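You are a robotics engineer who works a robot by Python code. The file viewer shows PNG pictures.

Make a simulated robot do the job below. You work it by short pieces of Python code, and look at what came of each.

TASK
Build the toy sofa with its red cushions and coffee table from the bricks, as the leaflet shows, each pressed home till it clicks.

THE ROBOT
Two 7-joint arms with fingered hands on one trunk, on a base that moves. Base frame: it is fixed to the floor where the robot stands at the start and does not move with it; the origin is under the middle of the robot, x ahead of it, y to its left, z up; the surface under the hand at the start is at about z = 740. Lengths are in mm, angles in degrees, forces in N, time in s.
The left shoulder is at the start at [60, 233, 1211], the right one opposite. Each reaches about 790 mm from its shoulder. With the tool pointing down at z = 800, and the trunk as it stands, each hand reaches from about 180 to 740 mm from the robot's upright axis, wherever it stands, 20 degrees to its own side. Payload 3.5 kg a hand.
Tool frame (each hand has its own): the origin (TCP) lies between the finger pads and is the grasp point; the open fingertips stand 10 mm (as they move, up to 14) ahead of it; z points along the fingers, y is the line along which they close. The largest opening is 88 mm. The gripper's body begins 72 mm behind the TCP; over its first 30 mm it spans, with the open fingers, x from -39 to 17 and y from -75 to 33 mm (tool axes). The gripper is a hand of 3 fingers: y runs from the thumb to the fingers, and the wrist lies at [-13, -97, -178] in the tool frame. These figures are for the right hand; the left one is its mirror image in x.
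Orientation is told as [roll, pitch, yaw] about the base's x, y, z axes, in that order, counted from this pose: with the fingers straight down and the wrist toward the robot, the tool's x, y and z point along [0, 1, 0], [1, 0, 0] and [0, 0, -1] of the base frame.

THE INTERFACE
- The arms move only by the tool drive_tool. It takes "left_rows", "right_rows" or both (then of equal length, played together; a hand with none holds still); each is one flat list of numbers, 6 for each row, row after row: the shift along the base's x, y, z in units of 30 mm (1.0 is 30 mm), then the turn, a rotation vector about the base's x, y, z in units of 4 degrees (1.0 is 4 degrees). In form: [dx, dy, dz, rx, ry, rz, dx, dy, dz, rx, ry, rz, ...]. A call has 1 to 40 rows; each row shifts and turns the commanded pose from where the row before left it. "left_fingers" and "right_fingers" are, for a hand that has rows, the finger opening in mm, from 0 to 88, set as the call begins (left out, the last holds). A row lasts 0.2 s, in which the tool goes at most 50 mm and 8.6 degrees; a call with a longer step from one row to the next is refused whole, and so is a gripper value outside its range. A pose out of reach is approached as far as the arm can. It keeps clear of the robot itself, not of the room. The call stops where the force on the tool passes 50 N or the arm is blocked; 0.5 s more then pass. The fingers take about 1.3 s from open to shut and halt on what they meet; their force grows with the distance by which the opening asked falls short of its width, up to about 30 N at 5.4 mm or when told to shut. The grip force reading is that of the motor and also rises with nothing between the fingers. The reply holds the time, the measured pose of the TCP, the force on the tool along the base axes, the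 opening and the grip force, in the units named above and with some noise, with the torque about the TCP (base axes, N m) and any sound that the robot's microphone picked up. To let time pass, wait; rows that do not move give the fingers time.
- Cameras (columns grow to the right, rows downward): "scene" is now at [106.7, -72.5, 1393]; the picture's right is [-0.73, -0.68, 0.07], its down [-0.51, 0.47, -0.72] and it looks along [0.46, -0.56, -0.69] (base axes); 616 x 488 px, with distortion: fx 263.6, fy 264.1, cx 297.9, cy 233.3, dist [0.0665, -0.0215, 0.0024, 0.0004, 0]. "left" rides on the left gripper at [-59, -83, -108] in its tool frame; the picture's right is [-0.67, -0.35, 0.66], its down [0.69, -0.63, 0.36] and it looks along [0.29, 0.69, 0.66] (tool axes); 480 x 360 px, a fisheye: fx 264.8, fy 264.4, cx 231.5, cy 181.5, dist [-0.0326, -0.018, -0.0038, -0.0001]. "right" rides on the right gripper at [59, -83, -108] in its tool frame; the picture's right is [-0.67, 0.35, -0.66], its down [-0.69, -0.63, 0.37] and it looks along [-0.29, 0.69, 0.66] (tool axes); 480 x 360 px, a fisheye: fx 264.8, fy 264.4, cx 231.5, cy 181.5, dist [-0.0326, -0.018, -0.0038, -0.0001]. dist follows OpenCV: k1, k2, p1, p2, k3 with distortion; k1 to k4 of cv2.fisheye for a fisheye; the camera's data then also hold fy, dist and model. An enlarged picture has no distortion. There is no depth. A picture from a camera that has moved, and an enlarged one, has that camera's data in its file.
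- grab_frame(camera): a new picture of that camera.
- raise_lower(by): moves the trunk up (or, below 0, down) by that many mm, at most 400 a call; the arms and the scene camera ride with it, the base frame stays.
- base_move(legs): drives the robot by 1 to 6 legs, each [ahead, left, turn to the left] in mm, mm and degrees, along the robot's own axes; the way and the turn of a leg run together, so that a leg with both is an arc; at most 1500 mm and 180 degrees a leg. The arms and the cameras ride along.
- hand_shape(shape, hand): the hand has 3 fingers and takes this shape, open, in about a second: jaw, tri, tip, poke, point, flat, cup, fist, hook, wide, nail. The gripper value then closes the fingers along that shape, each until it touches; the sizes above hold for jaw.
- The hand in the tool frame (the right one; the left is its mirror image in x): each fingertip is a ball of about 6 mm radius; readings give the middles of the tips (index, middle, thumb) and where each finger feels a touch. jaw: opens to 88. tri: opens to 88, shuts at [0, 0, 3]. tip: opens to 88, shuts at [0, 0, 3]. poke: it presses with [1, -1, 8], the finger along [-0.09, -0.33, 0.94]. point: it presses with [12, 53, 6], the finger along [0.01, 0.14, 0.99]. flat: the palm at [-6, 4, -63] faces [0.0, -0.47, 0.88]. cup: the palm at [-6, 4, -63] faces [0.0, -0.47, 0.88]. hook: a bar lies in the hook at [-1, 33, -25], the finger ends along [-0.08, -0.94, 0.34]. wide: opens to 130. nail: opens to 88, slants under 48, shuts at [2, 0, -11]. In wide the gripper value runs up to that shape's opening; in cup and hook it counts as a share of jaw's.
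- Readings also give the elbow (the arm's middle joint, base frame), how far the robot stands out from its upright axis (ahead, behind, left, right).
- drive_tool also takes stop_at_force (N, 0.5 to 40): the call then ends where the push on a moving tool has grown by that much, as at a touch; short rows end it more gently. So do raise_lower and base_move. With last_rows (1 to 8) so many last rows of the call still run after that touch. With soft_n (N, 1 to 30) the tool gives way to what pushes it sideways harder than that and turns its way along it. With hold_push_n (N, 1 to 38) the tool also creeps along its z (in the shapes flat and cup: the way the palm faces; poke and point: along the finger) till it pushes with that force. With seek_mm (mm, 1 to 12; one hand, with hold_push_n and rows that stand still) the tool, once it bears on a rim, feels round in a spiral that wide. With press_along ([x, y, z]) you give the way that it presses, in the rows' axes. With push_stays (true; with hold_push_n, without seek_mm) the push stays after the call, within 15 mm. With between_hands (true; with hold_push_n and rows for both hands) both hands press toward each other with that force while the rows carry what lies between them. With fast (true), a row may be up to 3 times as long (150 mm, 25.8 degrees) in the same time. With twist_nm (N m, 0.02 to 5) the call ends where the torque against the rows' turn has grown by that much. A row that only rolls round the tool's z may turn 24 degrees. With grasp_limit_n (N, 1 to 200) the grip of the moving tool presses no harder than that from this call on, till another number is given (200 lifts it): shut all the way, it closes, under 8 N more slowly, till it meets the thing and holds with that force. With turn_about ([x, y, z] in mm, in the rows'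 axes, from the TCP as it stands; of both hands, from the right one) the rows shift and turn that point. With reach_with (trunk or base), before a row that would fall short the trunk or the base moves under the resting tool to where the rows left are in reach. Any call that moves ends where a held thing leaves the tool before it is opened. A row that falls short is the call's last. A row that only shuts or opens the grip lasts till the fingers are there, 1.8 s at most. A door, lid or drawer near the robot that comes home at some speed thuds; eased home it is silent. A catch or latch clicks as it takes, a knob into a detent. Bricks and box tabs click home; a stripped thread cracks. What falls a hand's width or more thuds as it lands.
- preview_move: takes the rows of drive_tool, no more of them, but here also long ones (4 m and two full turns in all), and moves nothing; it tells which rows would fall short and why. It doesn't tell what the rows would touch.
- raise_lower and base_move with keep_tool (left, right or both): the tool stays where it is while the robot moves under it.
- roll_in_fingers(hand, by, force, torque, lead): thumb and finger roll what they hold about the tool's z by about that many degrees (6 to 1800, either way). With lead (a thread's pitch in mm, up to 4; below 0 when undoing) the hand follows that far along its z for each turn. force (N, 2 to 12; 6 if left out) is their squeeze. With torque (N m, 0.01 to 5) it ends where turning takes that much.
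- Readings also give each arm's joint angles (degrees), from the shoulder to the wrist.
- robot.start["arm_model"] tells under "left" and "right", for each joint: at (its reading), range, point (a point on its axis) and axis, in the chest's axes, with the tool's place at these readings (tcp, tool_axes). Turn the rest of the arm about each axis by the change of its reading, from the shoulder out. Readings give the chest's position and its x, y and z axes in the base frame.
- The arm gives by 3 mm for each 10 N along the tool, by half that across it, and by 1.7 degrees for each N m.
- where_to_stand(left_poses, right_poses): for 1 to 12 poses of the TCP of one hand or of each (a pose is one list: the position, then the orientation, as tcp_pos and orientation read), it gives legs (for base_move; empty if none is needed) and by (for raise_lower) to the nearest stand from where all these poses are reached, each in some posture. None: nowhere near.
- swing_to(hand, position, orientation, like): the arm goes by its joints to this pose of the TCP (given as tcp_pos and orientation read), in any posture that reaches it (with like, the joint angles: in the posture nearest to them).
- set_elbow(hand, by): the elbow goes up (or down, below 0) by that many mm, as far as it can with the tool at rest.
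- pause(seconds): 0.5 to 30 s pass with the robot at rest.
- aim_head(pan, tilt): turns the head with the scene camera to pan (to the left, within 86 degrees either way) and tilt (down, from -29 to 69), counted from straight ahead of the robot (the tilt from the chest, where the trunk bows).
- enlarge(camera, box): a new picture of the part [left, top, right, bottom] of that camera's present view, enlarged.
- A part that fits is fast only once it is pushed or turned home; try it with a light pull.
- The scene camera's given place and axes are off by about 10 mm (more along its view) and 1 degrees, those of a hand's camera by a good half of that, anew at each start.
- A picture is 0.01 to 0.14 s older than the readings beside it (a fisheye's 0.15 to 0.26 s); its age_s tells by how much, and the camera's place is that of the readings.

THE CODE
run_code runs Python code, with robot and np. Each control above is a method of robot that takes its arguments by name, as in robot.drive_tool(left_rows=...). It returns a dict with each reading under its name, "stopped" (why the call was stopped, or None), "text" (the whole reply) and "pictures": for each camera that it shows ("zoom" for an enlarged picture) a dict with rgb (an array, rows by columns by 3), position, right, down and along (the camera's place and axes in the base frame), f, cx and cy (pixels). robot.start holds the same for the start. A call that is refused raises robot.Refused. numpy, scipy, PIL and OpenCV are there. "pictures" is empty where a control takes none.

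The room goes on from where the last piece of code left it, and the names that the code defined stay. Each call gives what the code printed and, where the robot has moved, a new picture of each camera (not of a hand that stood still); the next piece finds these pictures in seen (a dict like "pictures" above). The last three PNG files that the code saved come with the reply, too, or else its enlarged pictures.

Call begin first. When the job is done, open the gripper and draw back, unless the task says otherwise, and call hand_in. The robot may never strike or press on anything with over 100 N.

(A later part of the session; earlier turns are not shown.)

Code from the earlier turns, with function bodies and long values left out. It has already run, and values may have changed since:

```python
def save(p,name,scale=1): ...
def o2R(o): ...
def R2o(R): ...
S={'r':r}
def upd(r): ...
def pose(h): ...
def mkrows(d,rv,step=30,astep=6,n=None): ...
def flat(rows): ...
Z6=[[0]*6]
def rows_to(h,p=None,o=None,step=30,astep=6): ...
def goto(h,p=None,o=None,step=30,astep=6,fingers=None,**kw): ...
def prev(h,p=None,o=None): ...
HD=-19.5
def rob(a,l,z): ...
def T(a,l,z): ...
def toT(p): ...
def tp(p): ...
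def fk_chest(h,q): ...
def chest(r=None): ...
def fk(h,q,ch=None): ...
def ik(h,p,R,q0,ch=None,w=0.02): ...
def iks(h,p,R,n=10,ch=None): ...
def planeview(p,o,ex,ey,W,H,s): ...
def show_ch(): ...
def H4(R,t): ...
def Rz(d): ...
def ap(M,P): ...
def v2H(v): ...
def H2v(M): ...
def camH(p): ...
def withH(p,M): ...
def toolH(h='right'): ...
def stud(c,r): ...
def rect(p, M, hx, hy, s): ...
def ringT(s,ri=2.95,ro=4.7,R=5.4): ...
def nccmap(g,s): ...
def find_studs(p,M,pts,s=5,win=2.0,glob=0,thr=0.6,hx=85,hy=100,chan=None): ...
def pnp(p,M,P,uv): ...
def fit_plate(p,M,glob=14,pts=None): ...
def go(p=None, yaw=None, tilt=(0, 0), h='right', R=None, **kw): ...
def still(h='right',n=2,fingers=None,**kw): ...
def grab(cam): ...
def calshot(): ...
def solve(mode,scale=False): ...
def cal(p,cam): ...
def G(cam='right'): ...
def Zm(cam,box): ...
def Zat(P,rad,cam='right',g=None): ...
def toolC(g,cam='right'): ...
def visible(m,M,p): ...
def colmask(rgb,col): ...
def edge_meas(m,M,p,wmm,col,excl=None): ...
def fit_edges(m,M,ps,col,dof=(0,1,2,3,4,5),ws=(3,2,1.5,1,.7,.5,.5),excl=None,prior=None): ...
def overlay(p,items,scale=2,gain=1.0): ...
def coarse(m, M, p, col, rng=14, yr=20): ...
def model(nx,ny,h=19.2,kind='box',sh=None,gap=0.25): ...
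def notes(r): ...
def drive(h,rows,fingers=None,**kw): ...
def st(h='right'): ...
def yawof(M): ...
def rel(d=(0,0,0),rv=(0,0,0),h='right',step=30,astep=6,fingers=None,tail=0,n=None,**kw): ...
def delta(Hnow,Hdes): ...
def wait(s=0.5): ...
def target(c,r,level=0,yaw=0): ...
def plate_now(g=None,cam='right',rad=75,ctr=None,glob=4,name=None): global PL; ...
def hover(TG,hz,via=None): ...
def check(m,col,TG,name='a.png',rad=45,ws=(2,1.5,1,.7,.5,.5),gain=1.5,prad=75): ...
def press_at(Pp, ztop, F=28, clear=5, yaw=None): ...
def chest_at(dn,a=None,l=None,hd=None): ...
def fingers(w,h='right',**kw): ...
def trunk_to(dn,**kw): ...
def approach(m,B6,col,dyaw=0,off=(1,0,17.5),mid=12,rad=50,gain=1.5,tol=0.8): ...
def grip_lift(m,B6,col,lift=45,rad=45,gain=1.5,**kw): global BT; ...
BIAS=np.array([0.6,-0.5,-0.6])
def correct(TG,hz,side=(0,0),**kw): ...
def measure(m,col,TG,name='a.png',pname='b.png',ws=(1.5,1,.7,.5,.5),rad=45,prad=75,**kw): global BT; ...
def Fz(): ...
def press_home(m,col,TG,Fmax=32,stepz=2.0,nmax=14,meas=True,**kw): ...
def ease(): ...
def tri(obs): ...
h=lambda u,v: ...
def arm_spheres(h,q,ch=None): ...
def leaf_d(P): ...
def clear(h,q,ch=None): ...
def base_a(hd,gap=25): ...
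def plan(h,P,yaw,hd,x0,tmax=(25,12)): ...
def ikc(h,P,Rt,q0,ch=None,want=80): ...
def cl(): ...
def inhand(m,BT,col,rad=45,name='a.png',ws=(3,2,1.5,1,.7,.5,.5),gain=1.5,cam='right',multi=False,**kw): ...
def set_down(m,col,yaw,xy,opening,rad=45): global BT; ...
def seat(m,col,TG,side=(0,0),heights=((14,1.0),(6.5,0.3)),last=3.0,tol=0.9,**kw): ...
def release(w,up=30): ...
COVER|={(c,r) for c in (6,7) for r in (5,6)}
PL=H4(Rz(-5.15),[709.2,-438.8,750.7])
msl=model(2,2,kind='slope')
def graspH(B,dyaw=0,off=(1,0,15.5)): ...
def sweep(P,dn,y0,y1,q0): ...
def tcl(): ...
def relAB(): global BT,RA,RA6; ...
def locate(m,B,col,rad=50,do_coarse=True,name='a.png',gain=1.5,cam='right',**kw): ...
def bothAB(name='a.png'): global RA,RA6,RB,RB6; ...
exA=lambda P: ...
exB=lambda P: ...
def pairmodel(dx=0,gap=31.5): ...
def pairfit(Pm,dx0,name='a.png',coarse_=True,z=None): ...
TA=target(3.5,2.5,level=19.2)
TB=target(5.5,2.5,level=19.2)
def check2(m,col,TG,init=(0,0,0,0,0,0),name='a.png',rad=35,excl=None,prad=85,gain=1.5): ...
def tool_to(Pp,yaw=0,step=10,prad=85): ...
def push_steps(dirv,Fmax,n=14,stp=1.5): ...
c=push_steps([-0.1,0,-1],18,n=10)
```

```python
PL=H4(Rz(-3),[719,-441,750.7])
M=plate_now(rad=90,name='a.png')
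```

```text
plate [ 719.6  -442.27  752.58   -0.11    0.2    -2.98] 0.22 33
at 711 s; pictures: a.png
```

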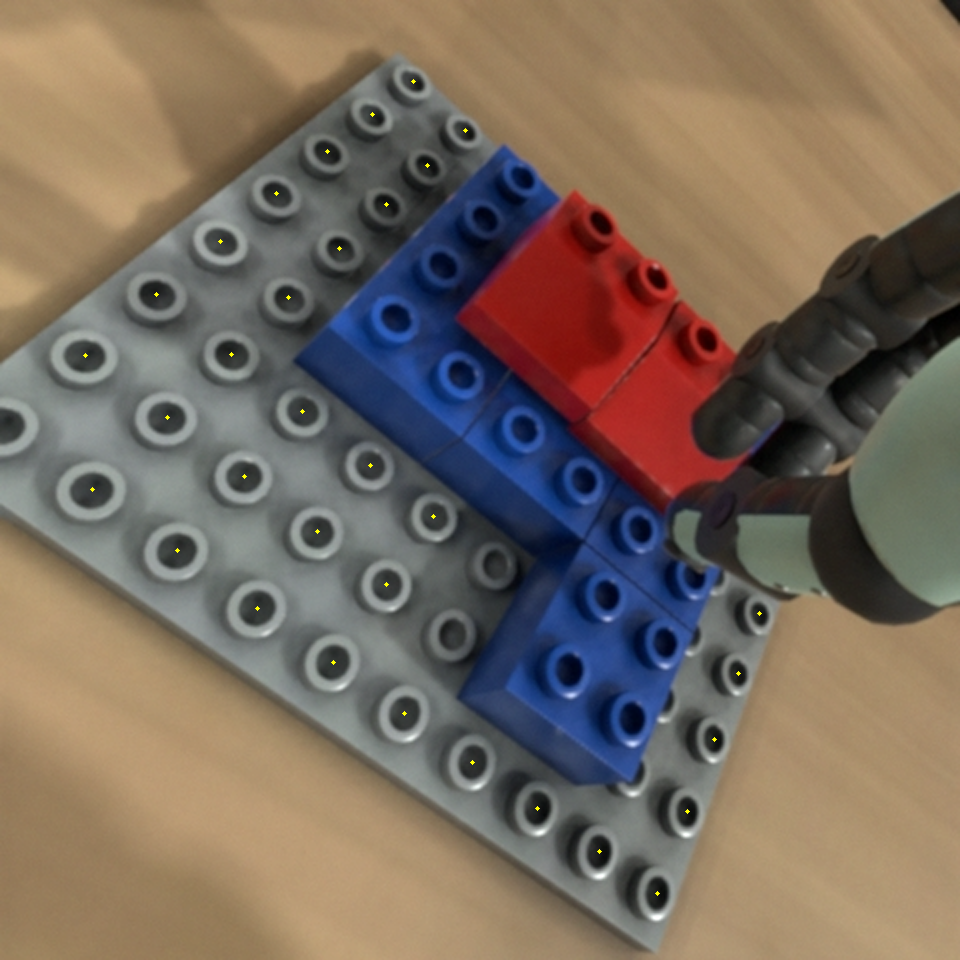

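```python
PL=H4(Rz(-2.98),[719.0,-441.5,750.7])
fingers(70); wait()
EA=check2(msl,'red',TA,(0,0,2,0,7,0),name='a.png',excl=exA)
EB=check2(msl,'red',TB,(0,0,2,0,7,0),name='b.png',excl=exB)
```

```text
plate [ 719.72 -442.55  751.23   -0.12    0.11   -2.98] 0.25 29
placed vs target [ 0.99 -0.23  1.11  0.19  6.59 -0.12] 0.045 129
plate [ 719.66 -442.54  751.33   -0.12    0.14   -3.  ] 0.24 26
placed vs target [ 1.07 -0.68 -0.5   0.51  0.25 -0.73] 0.051 134
at 714 s; pictures: scene, right, a.png, b.png
```

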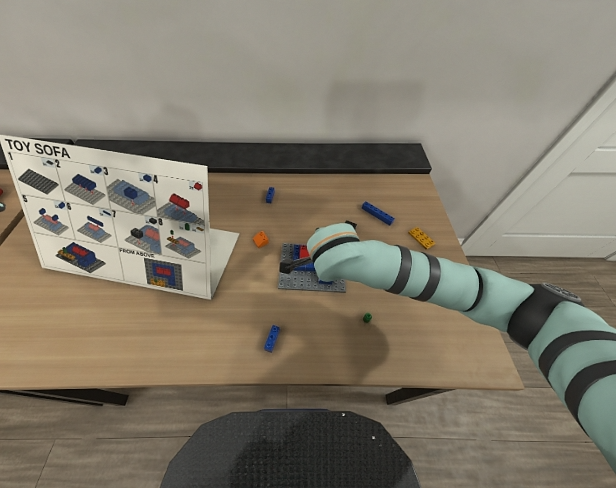

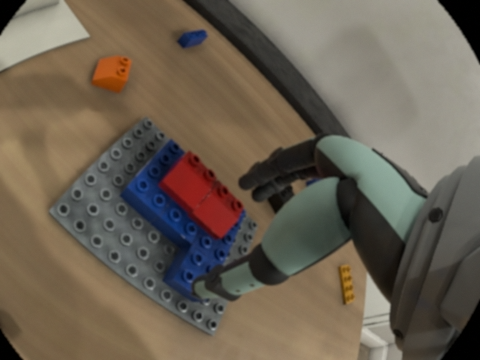

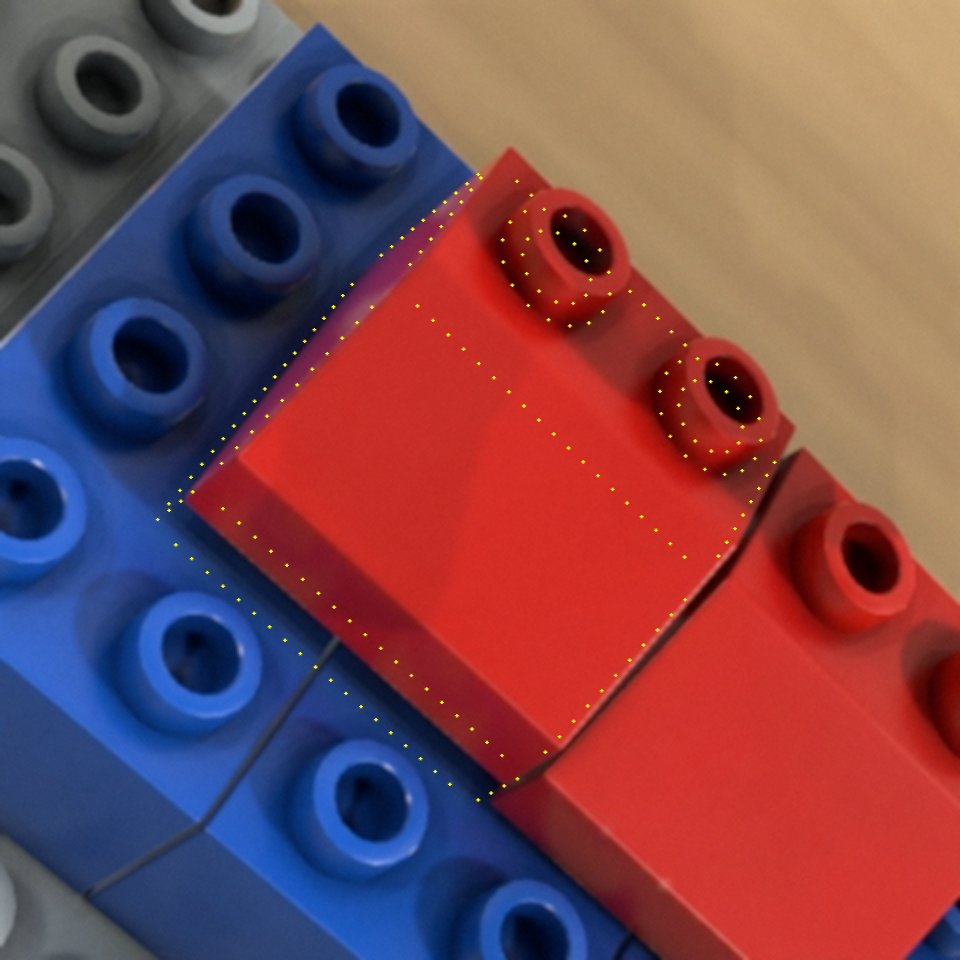

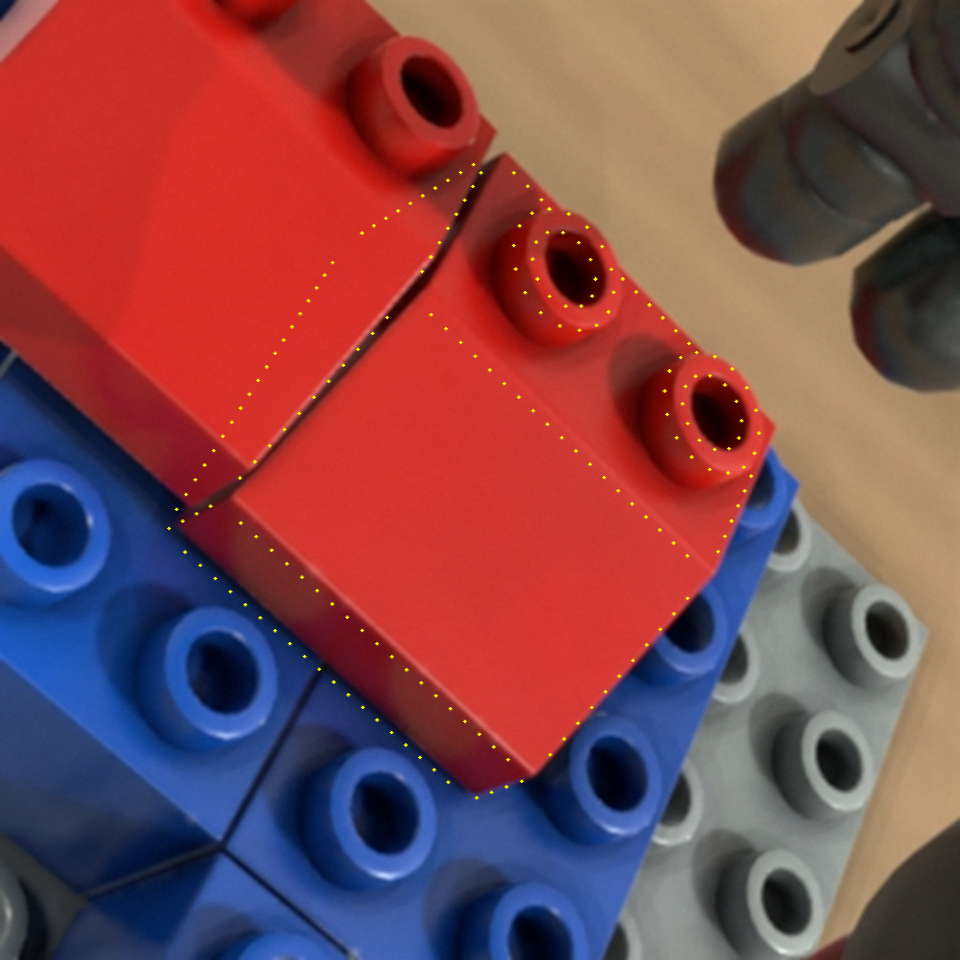

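```python
fingers(40)
P=ap(TA,[7,1,32]); tool_to(P,0); st()
P=ap(TA,[7,1,20]); tool_to(P,0,step=5); st()
print(S['r']['right_fingertips'])
g=G(); z=Zat(ap(PL@TA,[0,0,10]),45,'right',g); save(np.clip(z['rgb']*1.5,0,255).astype(np.uint8),'a.png')
```

```text
plate [ 719.64 -442.47  751.31   -0.12    0.15   -3.  ] 0.23 30
plate [ 720.77 -442.35  750.52   -0.07    0.16   -2.91] 0.31 35
t 718.1 pos [ 744.36 -426.49  797.5 ] yaw,tl,ta [-3.3   0.01 -0.1 ] F [-0.44  0.06  0.7 ] T [-0.03 -0.02 -0.02] w 39.9 gf 0.0 q [  57.   27.  -60.   98.   51. -104.  109.] 
plate [ 720.77 -442.35  750.52   -0.07    0.16   -2.91] 0.31 35
plate [ 720.56 -441.8   750.89   -0.06    0.11   -2.96] 0.32 34
t 720.9 pos [ 745.71 -425.8   785.3 ] yaw,tl,ta [-2.7   0.21 -0.19] F [ 0.26 -0.12 -0.6 ] T [ 0.03 -0.01  0.02] w 39.9 gf 0.0 q [  56.   27.  -61.   97.   49. -102.  108.] 
[[4.6, 25.2, 3.2], [-9.7, 26.5, 3.4], [-0.5, -27.2, 1.6]]
at 721 s; pictures: scene, right, a.png
```

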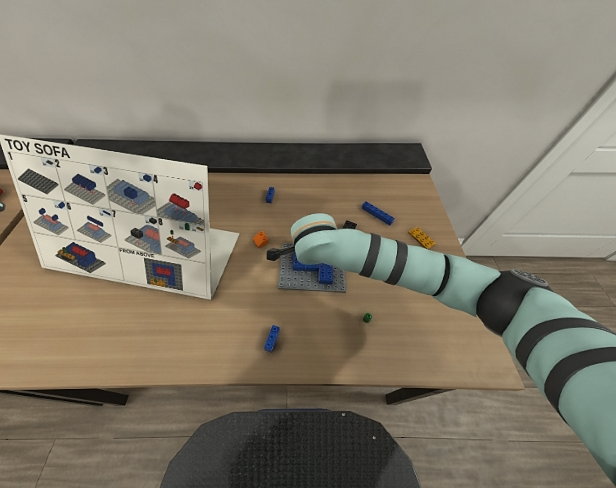

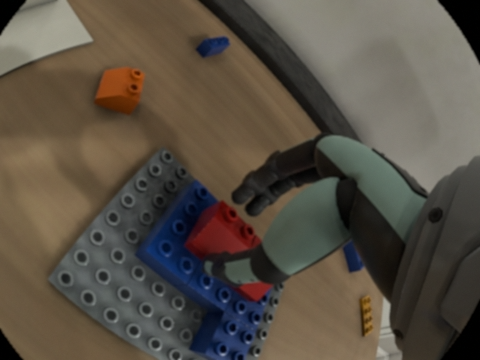

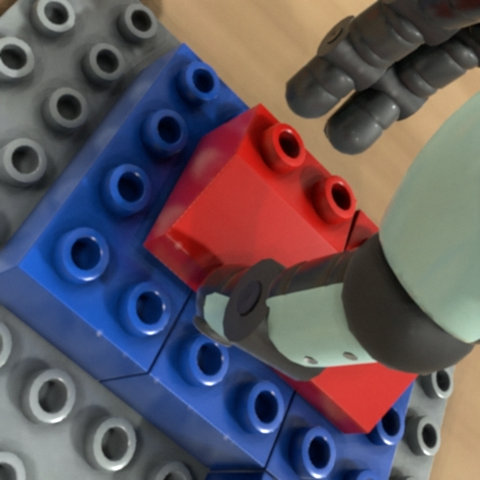

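```python
r=drive('right',Z6,0,grasp_limit_n=7); wait(1.0); st(); print(S['r'].get('right_touch'),S['r']['right_fingertips'])
for i in range(3):
    r=rel([0,0,-1.5],tail=3); st(); print(r['right_fingertips'])
    if 'click' in r['text'] or Fz()>20: break
EA=check2(msl,'red',TA,(0,0,2,0,7,0),name='a.png',excl=exA)
```

```text
t 723.2 pos [ 744.3  -425.13  786.  ] yaw,tl,ta [-2.8   0.31 -0.19] F [ 0.07 -0.19  3.4 ] T [ 0.02  0.09 -0.01] w 19.0 gf 5.4 q [  56.   27.  -61.   97.   50. -102.  108.] 
[[5.3, 10.8, 2.3], [-8.8, 10.9, 3.1], [-2.0, -16.7, 7.7]] [[5.6, 15.3, 4.1], [-9.8, 15.3, 3.2], [-0.6, -17.4, 2.9]]
t 724.1 pos [ 744.36 -425.    785.6 ] yaw,tl,ta [-2.8   0.21 -0.19] F [-0.31  1.48  5.5 ] T [0.02 0.11 0.  ] w 18.6 gf 4.9 q [  56.   27.  -61.   97.   50. -102.  107.] 
[[5.1, 13.9, 3.3], [-9.8, 15.3, 3.2], [-0.6, -17.4, 2.9]]
t 725.0 pos [ 744.41 -425.73  785.1 ] yaw,tl,ta [-2.7   0.3  -0.09] F [-1.92 -0.57  6.7 ] T [-0.01  0.08 -0.03] w 18.6 gf 4.9 q [  56.   26.  -61.   97.   50. -101.  107.] 
[[4.8, 13.9, 3.8], [-9.8, 15.3, 3.2], [-0.6, -17.4, 2.9]]
t 725.9 pos [ 745.94 -426.46  785.3 ] yaw,tl,ta [-2.7   0.2  -0.09] F [-1.35  1.11  7.4 ] T [ 0.02  0.08 -0.05] w 20.1 gf 5.0 q [  56.   27.  -61.   97.   49. -101.  107.] 
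[[4.8, 13.9, 3.8], [-9.8, 15.3, 3.2], [0.9, -17.7, 2.2]]
plate [ 722.75 -442.19  751.5    -0.04    0.09   -3.09] 0.29 34
placed vs target [ 0.66 -0.25  0.82  0.28  1.46 -0.12] 0.043 122
at 726 s; pictures: scene, right, a.png
```

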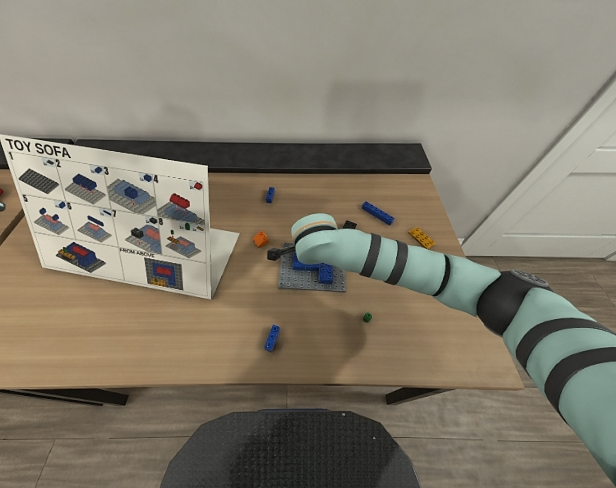

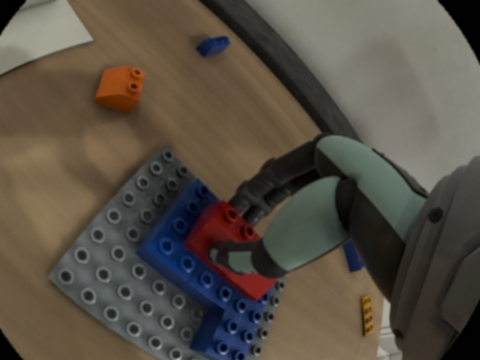

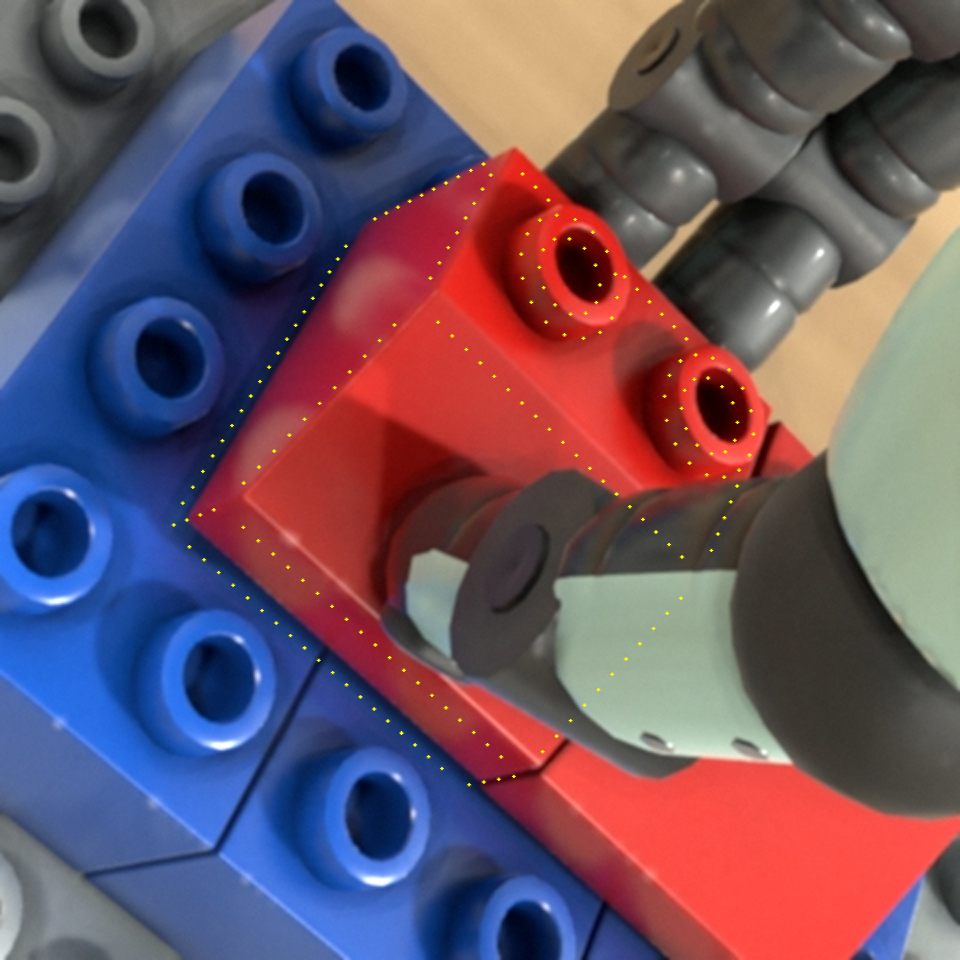

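```python
PL=H4(Rz(-3.05),[721.5,-442,750.7])
r=drive('right',Z6,0,grasp_limit_n=12); wait(0.6); st(); print(S['r'].get('right_touch'),S['r']['right_fingertips'])
for i in range(4):
    r=rel([0,0,-1.5],tail=3); st(); print(r['right_fingertips'])
    if 'click' in r['text'] or Fz()>22: break
EA=check2(msl,'red',TA,(0,0,2,0,2,0),name='a.png',excl=exA)
```

```text
t 726.8 pos [ 745.94 -426.46  785.3 ] yaw,tl,ta [-2.7   0.2  -0.09] F [-2.    2.05  8.2 ] T [ 0.03  0.07 -0.05] w 20.2 gf 4.5 q [  56.   27.  -61.   97.   49. -101.  107.] 
[[5.0, 10.3, 3.2], [-8.2, 10.0, 3.2], [-1.2, -16.9, 6.7]] [[4.8, 13.9, 3.8], [-9.8, 15.3, 3.2], [0.9, -17.7, 2.2]]
t 727.7 pos [ 744.38 -427.44  784.3 ] yaw,tl,ta [-2.7   0.2  -0.09] F [-1.56  0.51  7.8 ] T [-0.01  0.07 -0.04] w 20.5 gf 4.9 q [  56.   27.  -62.   97.   49. -101.  107.] 
[[4.8, 13.9, 3.8], [-9.8, 15.3, 3.2], [0.1, -17.9, 1.9]]
t 728.6 pos [ 743.94 -427.7   782.5 ] yaw,tl,ta [-2.7   0.3  -0.09] F [-3.92  1.48  9.9 ] T [ 0.01  0.14 -0.03] w 20.7 gf 5.2 q [  56.   27.  -62.   96.   49. -100.  107.] 
[[4.8, 13.9, 3.8], [-9.8, 15.3, 3.2], [1.2, -18.2, 2.3]]
t 729.5 pos [ 744.03 -427.67  782.3 ] yaw,tl,ta [-2.9   0.19  0.11] F [-3.76  1.32 12.8 ] T [ 0.01  0.23 -0.01] w 21.2 gf 5.2 q [  56.   27.  -62.   96.   49. -100.  107.] 
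[[4.8, 13.9, 3.8], [-9.8, 15.3, 3.2], [0.3, -19.1, 2.2]]
t 730.4 pos [ 743.59 -427.61  782.  ] yaw,tl,ta [-2.9   0.19  0.11] F [-2.58  1.   17.1 ] T [-0.    0.24 -0.04] w 21.6 gf 5.0 q [  56.   26.  -61.   96.   49. -100.  107.] 
[[4.8, 13.9, 3.8], [-9.8, 15.3, 3.2], [0.3, -18.1, 2.4]]
plate [ 722.55 -441.92  750.86   -0.13    0.13   -3.16] 0.3 33
placed vs target [ 0.8  -0.28 -0.33 -0.08 -1.93 -0.13] 0.037 122
at 730 s; pictures: scene, a.png
```

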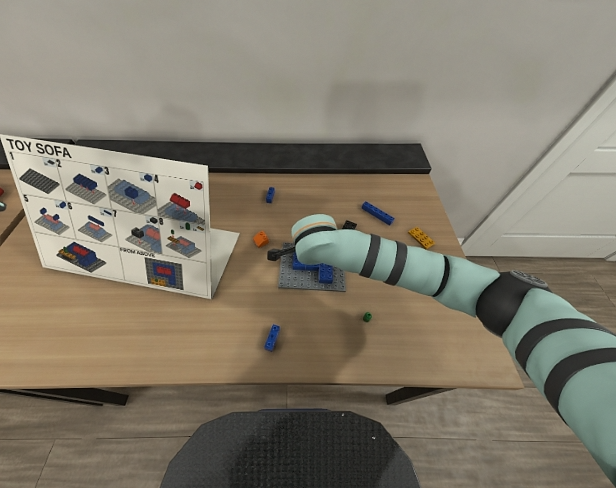

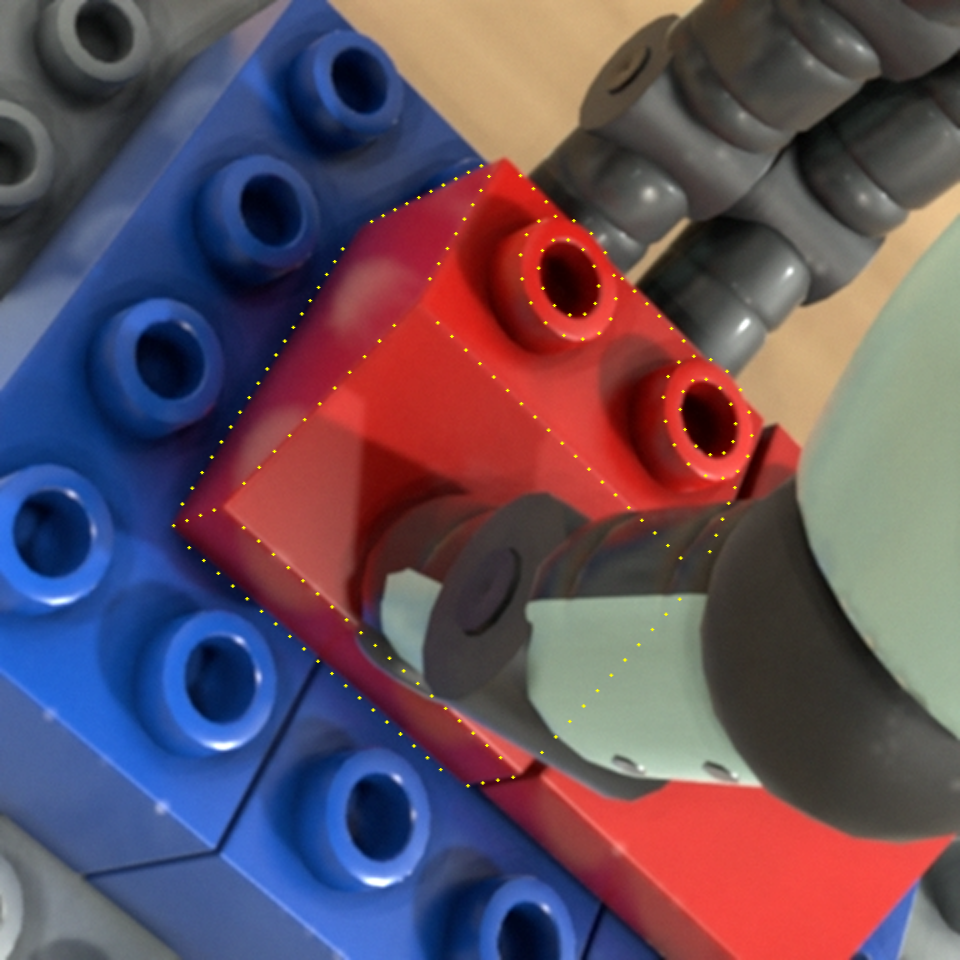

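```python
PL=H4(Rz(-3.15),[721.7,-442,750.7])
ease(); fingers(32); rel([0,0,22],step=8); fingers(16); wait(); print(S['r']['right_fingertips'])
EA=check2(msl,'red',TA,(0,0,1,0,-2,0),name='a.png',excl=exA)
ft=np.array(S['r']['right_fingertips']); yf=ft[:2,1].mean(); xf=ft[:2,0].mean()
tool_to(ap(TA,[6-yf,-xf,23.6+10+4]),0,step=6); st()
g=G(); z=Zat(ap(PL@TA,[0,0,20]),35,'right',g); save(np.clip(z['rgb']*1.5,0,255).astype(np.uint8),'b.png')
```

```text
t 732.4 pos [ 743.21 -427.43  783.3 ] yaw,tl,ta [-2.8   0.11 -0.19] F [-0.62  1.16  0.6 ] T [0.04 0.09 0.  ] w 19.2 gf 5.5 q [  56.   27.  -61.   97.   49. -101.  107.] 
[[5.3, 13.9, 3.0], [-8.7, 12.9, 3.4], [0.1, -15.0, 3.7]]
plate [ 723.12 -441.95  751.24   -0.07    0.01   -3.18] 0.29 34
placed vs target [ 0.61 -0.34 -0.51  0.02 -1.    0.16] 0.037 94
plate [ 723.14 -441.93  751.24   -0.06    0.     -3.17] 0.3 35
plate [ 722.01 -442.68  750.91   -0.12    0.22   -3.06] 0.27 33
t 738.2 pos [ 732.91 -424.71  805.1 ] yaw,tl,ta [-3.2   0.08  0.31] F [ 0.28  0.1  -0.2 ] T [ 0.   -0.01 -0.01] w 15.6 gf 0.0 q [  56.   27.  -60.  102.   52. -107.  111.]
at 738 s; pictures: scene, right, a.png, b.png
```

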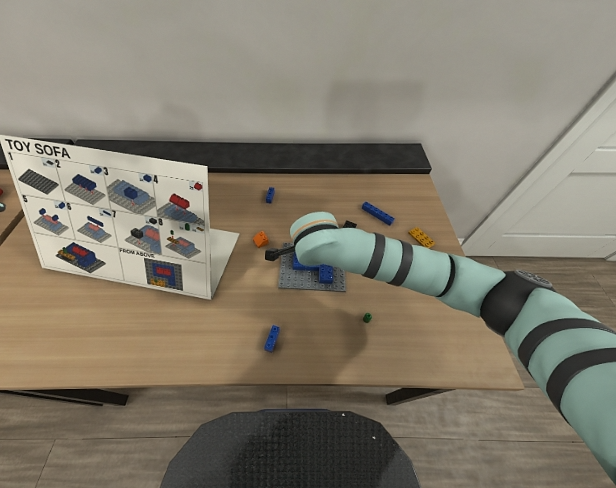

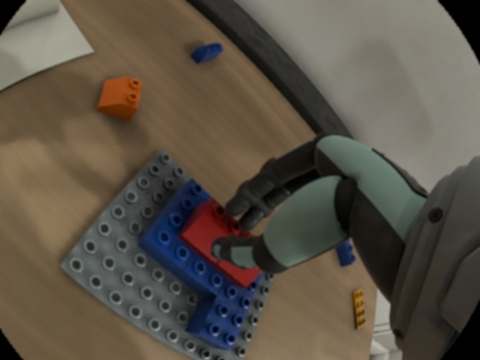

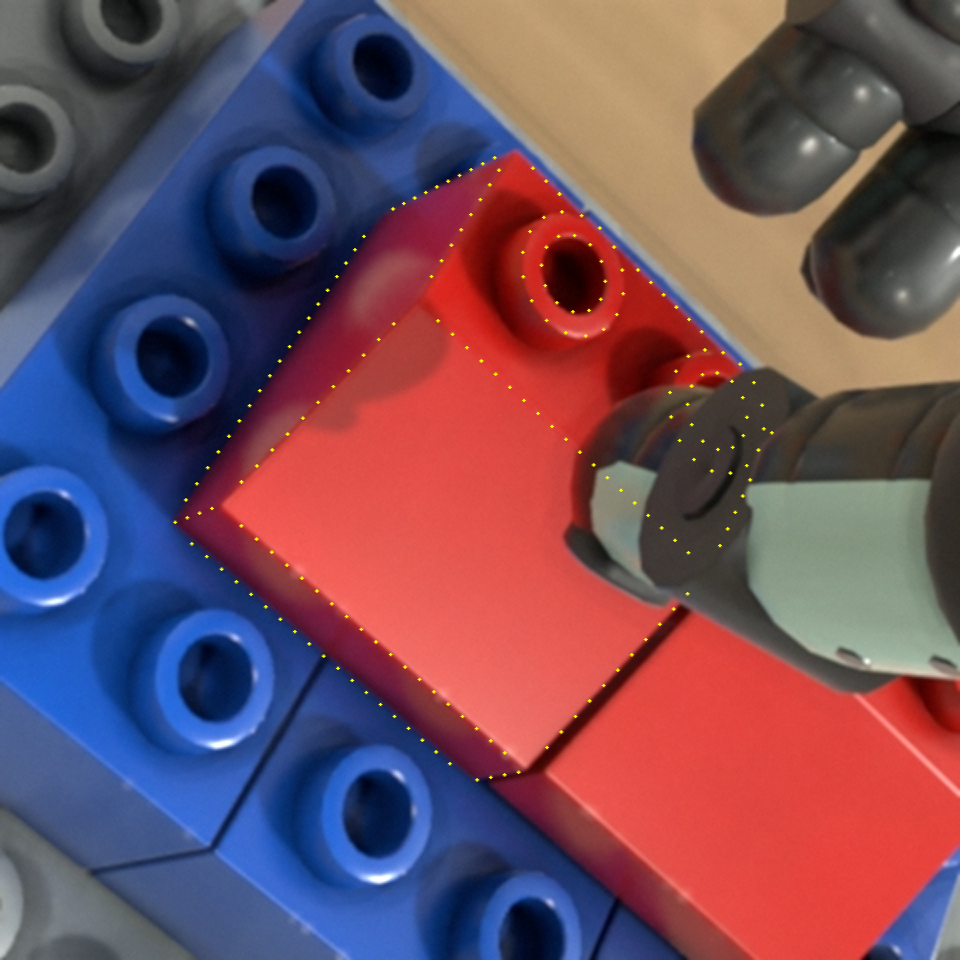

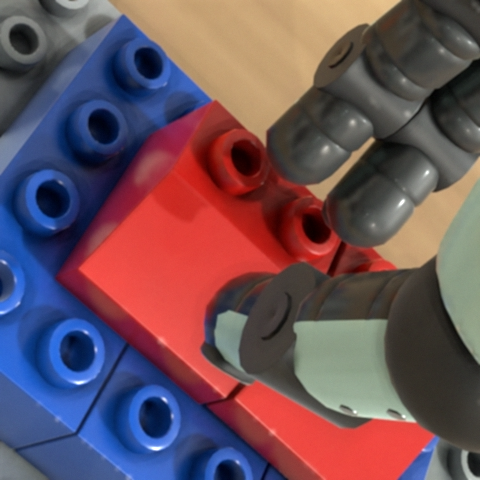

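```python
rel([0,0,-3],tail=2); st()
ok=push_steps([0,0,-1],17,n=9); print(ok, S['r'].get('right_touch'),S['r']['right_fingertips'])
EA=check2(msl,'red',TA,(0,0,1,0,2,0),name='a.png',excl=exA)
```

```text
t 738.8 pos [ 732.55 -425.79  800.4 ] yaw,tl,ta [-3.2   0.09  0.21] F [ 0.08 -0.82 -0.2 ] T [0.   0.02 0.02] w 15.6 gf 0.1 q [  56.   27.  -60.  102.   52. -107.  111.] 
t 739.7 pos [ 731.1 -424.4  800.7] yaw,tl,ta [-3.2   0.08  0.31] F [ 0.16  0.16 -0.1 ] T [ 0.02 -0.   -0.01] w 15.6 gf 0.1 q [  56.   27.  -60.  101.   52. -107.  111.] 
t 740.6 pos [ 731.2  -424.36  800.4 ] yaw,tl,ta [-3.2  -0.02  0.3 ] F [-0.27 -0.73  3.  ] T [ 0.04 -0.08  0.02] w 15.7 gf 0.0 q [  55.   27.  -60.  101.   52. -106.  111.] 
   >> heard: click
t 741.9 pos [ 731.41 -425.88  798.7 ] yaw,tl,ta [-3.3  -0.02  0.3 ] F [ 0.44 -0.06  6.8 ] T [ 0.04 -0.07 -0.05] w 15.7 gf 0.1 q [  55.   27.  -60.  101.   51. -106.  111.] 
True [[8.2, 14.8, 10.4], None, None] [[6.6, 14.6, 4.0], [-9.5, 14.1, 2.8], [0.1, -15.0, 3.7]]
plate [ 722.   -442.88  750.72   -0.16    0.18   -3.13] 0.3 32
placed vs target [-1.42  0.1   1.48 -1.25  2.05 -0.55] 0.056 71
at 742 s; pictures: scene, right, a.png
```

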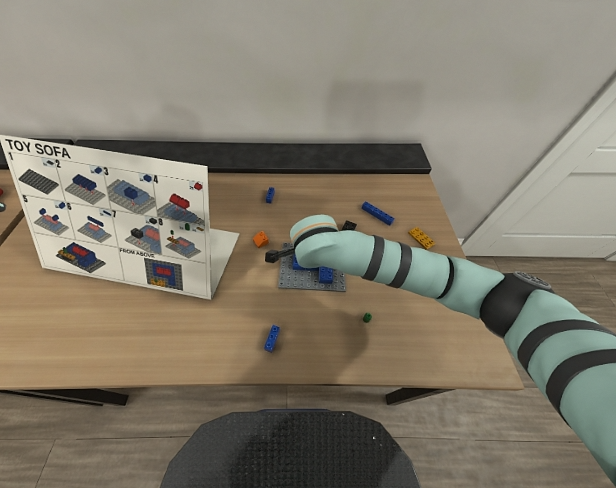

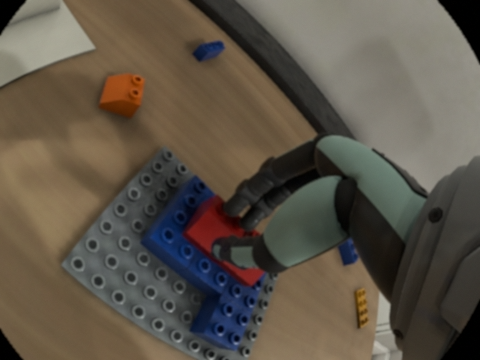

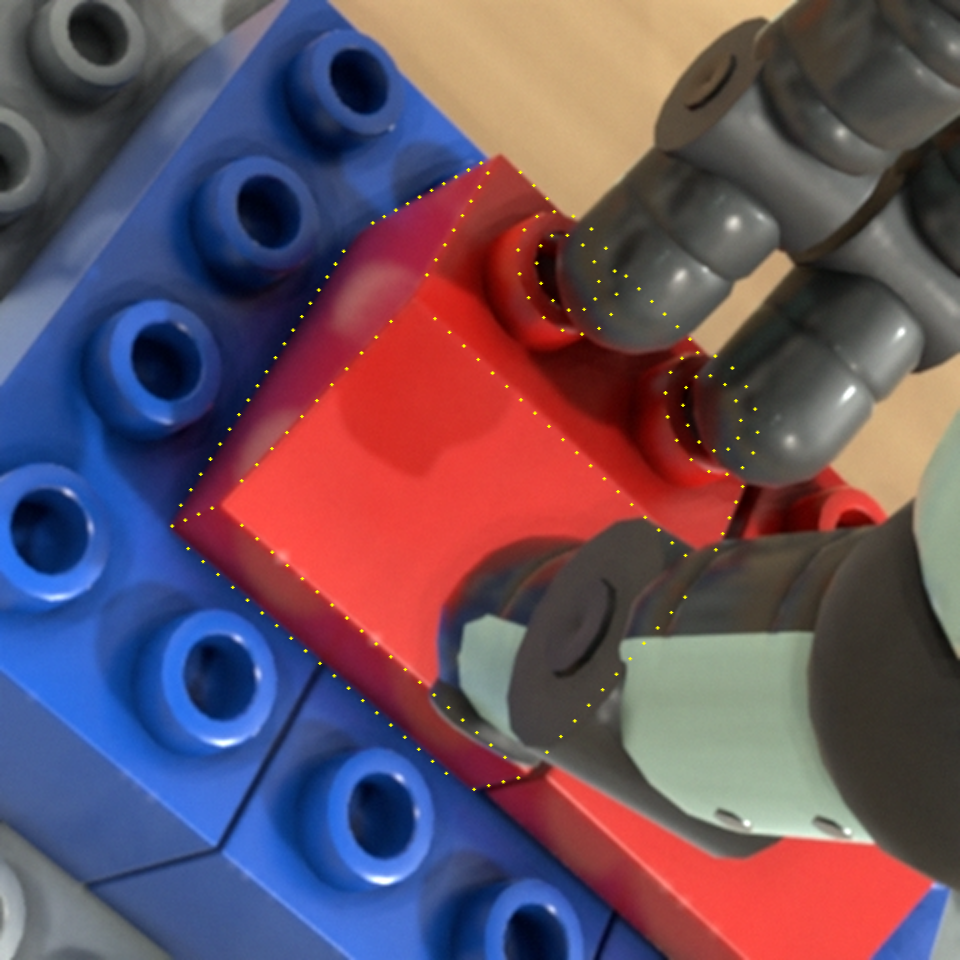

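```python
push_steps([0,0,-1],13,n=4); ease(); rel([0,0,7],step=8)
tool_to(ap(TB,[5-yf,-xf+0.7,23.6+10+4]),0,step=6); st()
rel([0,0,-3],tail=2); st()
ok=push_steps([0,0,-1],17,n=10); print(ok, S['r'].get('right_touch'),S['r']['right_fingertips'])
g=G(); z=Zat(ap(PL@TB,[0,0,20]),35,'right',g); save(np.clip(z['rgb']*1.5,0,255).astype(np.uint8),'b.png')
```

```text
t 743.1 pos [ 731.54 -425.94  798.5 ] yaw,tl,ta [-3.3  -0.33  0.48] F [0.81 0.39 8.8 ] T [ 0.02 -0.16  0.03] w 15.6 gf 0.1 q [  55.   27.  -60.  101.   51. -106.  110.] 
t 744.0 pos [ 732.07 -425.64  798.8 ] yaw,tl,ta [-3.39 -0.53  0.57] F [ 0.64 -0.3  12.6 ] T [ 0.08 -0.19  0.01] w 14.7 gf 0.1 q [  55.   27.  -60.  101.   51. -106.  110.] 
t 744.9 pos [ 731.61 -424.32  799.4 ] yaw,tl,ta [-3.39 -0.63  0.46] F [-0.24 -0.83 13.3 ] T [ 0.04 -0.21  0.01] w 16.9 gf 0.2 q [  55.   27.  -60.  101.   50. -106.  110.] 
t 747.4 pos [ 731.47 -425.75  798.5 ] yaw,tl,ta [-3.4   0.09  0.21] F [0.03 0.22 0.7 ] T [ 0.   -0.04 -0.01] w 15.8 gf 0.1 q [  55.   27.  -60.  101.   52. -106.  110.] 
plate [ 723.59 -443.78  751.84   -0.2     0.19   -3.13] 0.29 35
plate [ 722.09 -442.92  750.47   -0.02    0.21   -3.08] 0.22 32
t 750.2 pos [ 730.01 -457.56  803.4 ] yaw,tl,ta [-2.8  -0.01  0.2 ] F [ 1.38 -0.89  0.2 ] T [-0.02 -0.05  0.03] w 15.5 gf 0.1 q [  54.   33.  -59.  106.   53. -105.  109.] 
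t 750.9 pos [ 729.98 -455.98  801.2 ] yaw,tl,ta [-2.8  -0.01  0.2 ] F [-0.65 -0.55 -0.5 ] T [ 0.01  0.   -0.01] w 15.5 gf 0.1 q [  54.   33.  -60.  106.   52. -105.  109.] 
t 751.8 pos [ 728.57 -456.48  799.8 ] yaw,tl,ta [-2.8  -0.01  0.2 ] F [-0.42  0.28  0.6 ] T [-0.01  0.03 -0.03] w 15.9 gf 0.1 q [  54.   33.  -60.  106.   52. -104.  109.] 
t 752.7 pos [ 729.77 -454.78  799.4 ] yaw,tl,ta [-2.9  -0.11  0.19] F [-0.13 -1.74  4.1 ] T [-0.01 -0.05 -0.01] w 15.5 gf 0.0 q [  54.   32.  -60.  105.   52. -104.  108.] 
t 753.6 pos [ 729.24 -455.08  798.9 ] yaw,tl,ta [-2.7  -0.01  0.3 ] F [0.12 0.26 5.6 ] T [ 0.06 -0.09  0.03] w 14.4 gf 0.1 q [  54.   32.  -60.  105.   52. -104.  109.] 
t 754.9 pos [ 729.7 -456.4  798.6] yaw,tl,ta [-2.7  -0.11  0.29] F [0.32 0.01 9.  ] T [ 0.01 -0.1   0.04] w 16.5 gf 0.1 q [  54.   32.  -60.  105.   51. -104.  108.] 
t 755.8 pos [ 729.83 -456.14  798.9 ] yaw,tl,ta [-2.8  -0.52  0.38] F [-0.41  1.76 12.4 ] T [ 0.05 -0.21  0.  ] w 15.3 gf 0.1 q [  54.   33.  -60.  105.   51. -103.  108.] 
t 756.8 pos [ 730.11 -456.36  798.8 ] yaw,tl,ta [-2.8  -0.62  0.37] F [-0.56  1.29 16.9 ] T [ 0.03 -0.24  0.02] w 15.3 gf 0.0 q [  54.   33.  -60.  105.   51. -103.  108.] 
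   >> heard: click
t 757.8 pos [ 729.8  -456.36  798.3 ] yaw,tl,ta [-2.9  -0.71  0.26] F [-2.04  0.66 20.4 ] T [ 0.02 -0.27  0.  ] w 15.4 gf 0.0 q [  53.   32.  -60.  105.   50. -103.  108.] 
True [[8.3, 13.9, 9.9], [-9.6, 10.6, 9.4], None] [[5.2, 13.0, 2.7], [-9.1, 13.0, 3.1], [0.1, -15.0, 3.7]]
at 758 s; pictures: scene, right, b.png
```

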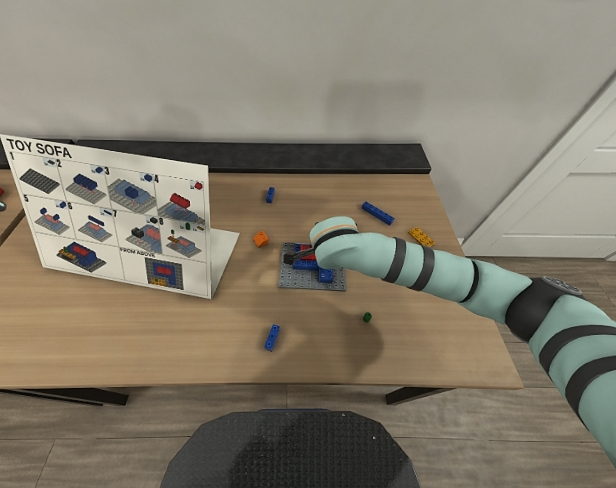

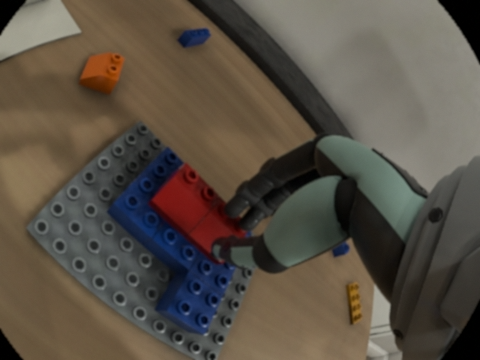

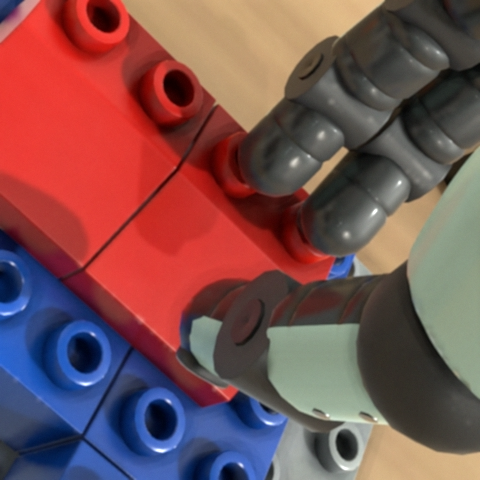

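```python
ease(); rel([0,0,20],step=8); fingers(80); wait()
EA=check2(msl,'red',TA,(0,0,0,0,0,0),name='a.png',excl=exA)
EB=check2(msl,'red',TB,(0,0,0,0,0,0),name='a.png',excl=exB)
M=S['M']; PL=H4(Rz(yawof(M)),[M[0,3],M[1,3],750.7]); print(H2v(PL))
z=robot.enlarge(camera='scene',box=[20,185,120,245])['pictures']['zoom']; save(z['rgb'],'b.png')
z=robot.enlarge(camera='scene',box=[40,205,215,300])['pictures']['zoom']; save(z['rgb'],'c.png')
```

```text
t 760.2 pos [ 728.98 -456.76  800.5 ] yaw,tl,ta [-2.9  -0.01  0.2 ] F [-0.2   0.57  0.  ] T [-0.01  0.05 -0.01] w 14.5 gf 0.0 q [  53.   33.  -59.  106.   52. -105.  109.] 
plate [ 722.65 -442.37  752.4     0.01    0.24   -3.04] 0.23 28
placed vs target [ 0.43 -0.1  -0.46 -0.11 -0.4   0.01] 0.02 121
plate [ 722.66 -442.4   752.42   -0.02    0.2    -3.04] 0.24 26
placed vs target [ 0.64 -0.48 -0.93 -0.64 -0.44 -0.56] 0.021 120
[ 722.66 -442.4   750.7     0.      0.     -3.04]
at 764 s; pictures: scene, right, a.png, b.png, c.png
```

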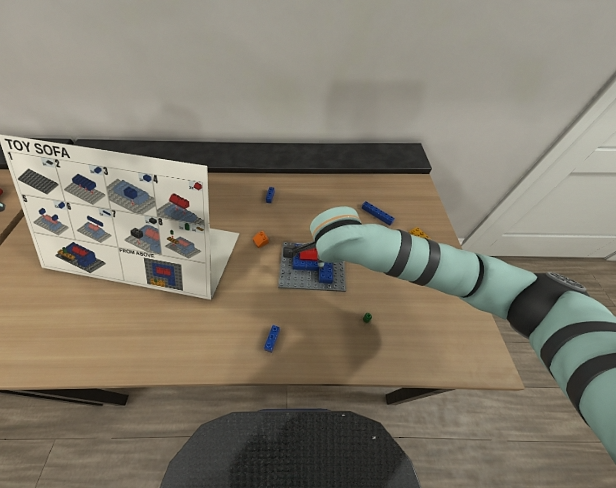

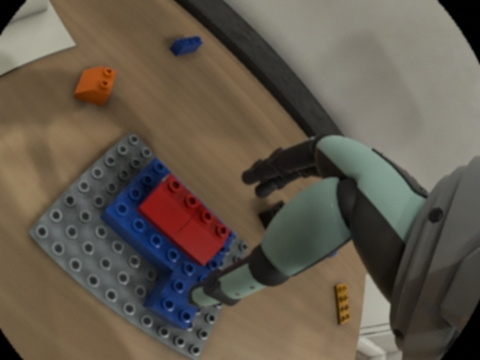

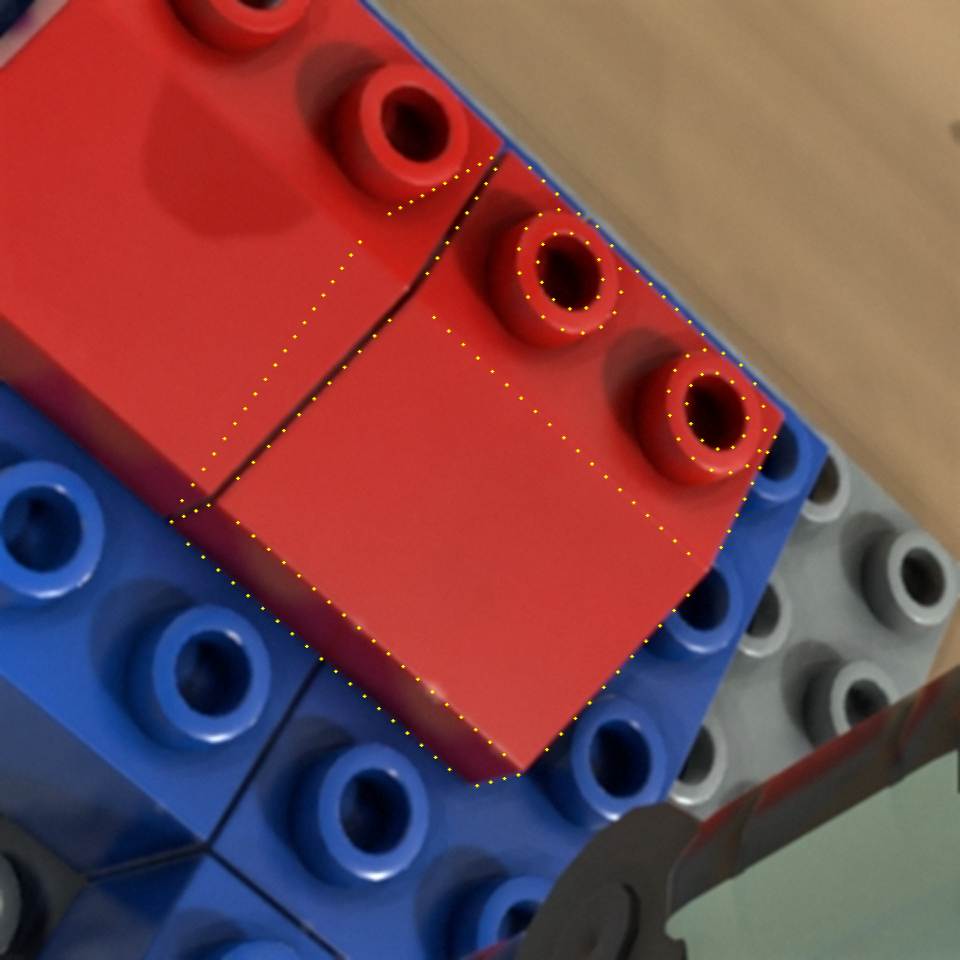

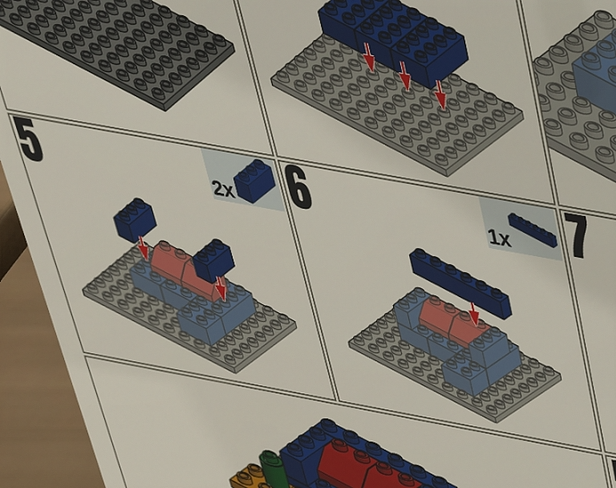

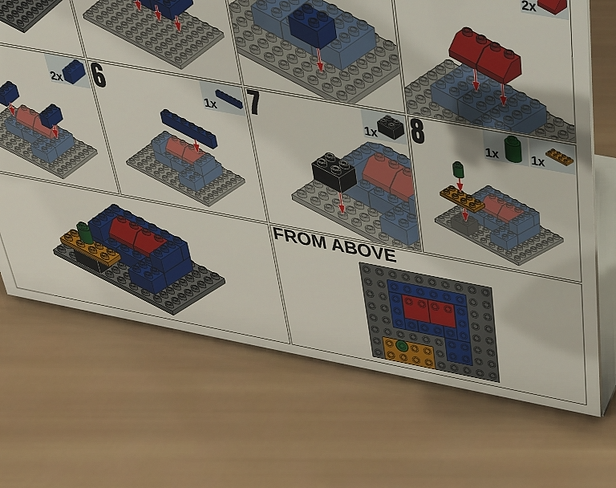

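```python
COVER|={(c,0) for c in range(3,8)}
rel([0,0,30],step=15)
r=upd(robot.hand_shape(shape='tip',hand='right')); print(r['right_fingertips'],r['right_grip_width'])
for w in (70,48,44,20):
    fingers(w); wait(); print(w,S['r']['right_fingertips'],S['r']['right_grip_width'])
fingers(68)
print(BIAS)
print(prev('right',T(548,-345,800),[0,0,HD-18])); cl(); tcl()
```

```text
[[1.7, 49.2, 1.7], [-8.4, -2.2, -34.7], [0.3, -50.0, 0.4]] 81.8
70 [[-0.1, 41.3, 3.8], [-8.0, -3.0, -40.0], [0.5, -41.6, 1.5]] 68.4
48 [[-0.3, 30.0, 2.6], [-7.1, -2.5, -39.9], [-0.3, -30.9, 3.0]] 47.0
44 [[0.3, 27.9, 3.1], [-6.6, -2.2, -39.4], [0.0, -28.6, 2.7]] 43.3
20 [[0.7, 16.1, 4.5], [-6.5, -4.0, -39.9], [0.3, -15.9, 2.2]] 17.3
[ 0.6 -0.5 -0.6]
every row is in reach
right fingertips at the last pose, as now bent (base frame): [[434.0, -533.0, 798.0], [395.0, -512.0, 841.0], [370.0, -484.0, 798.0]]
   clearance 175 23 elbow [ 538.41 -731.64  985.1 ] z 848.7 [  57.   34.  -56.  110.   61. -113.  112.] [-220.0, 235.0]
   table clearance 189 6
at 778 s; pictures: scene, right
```

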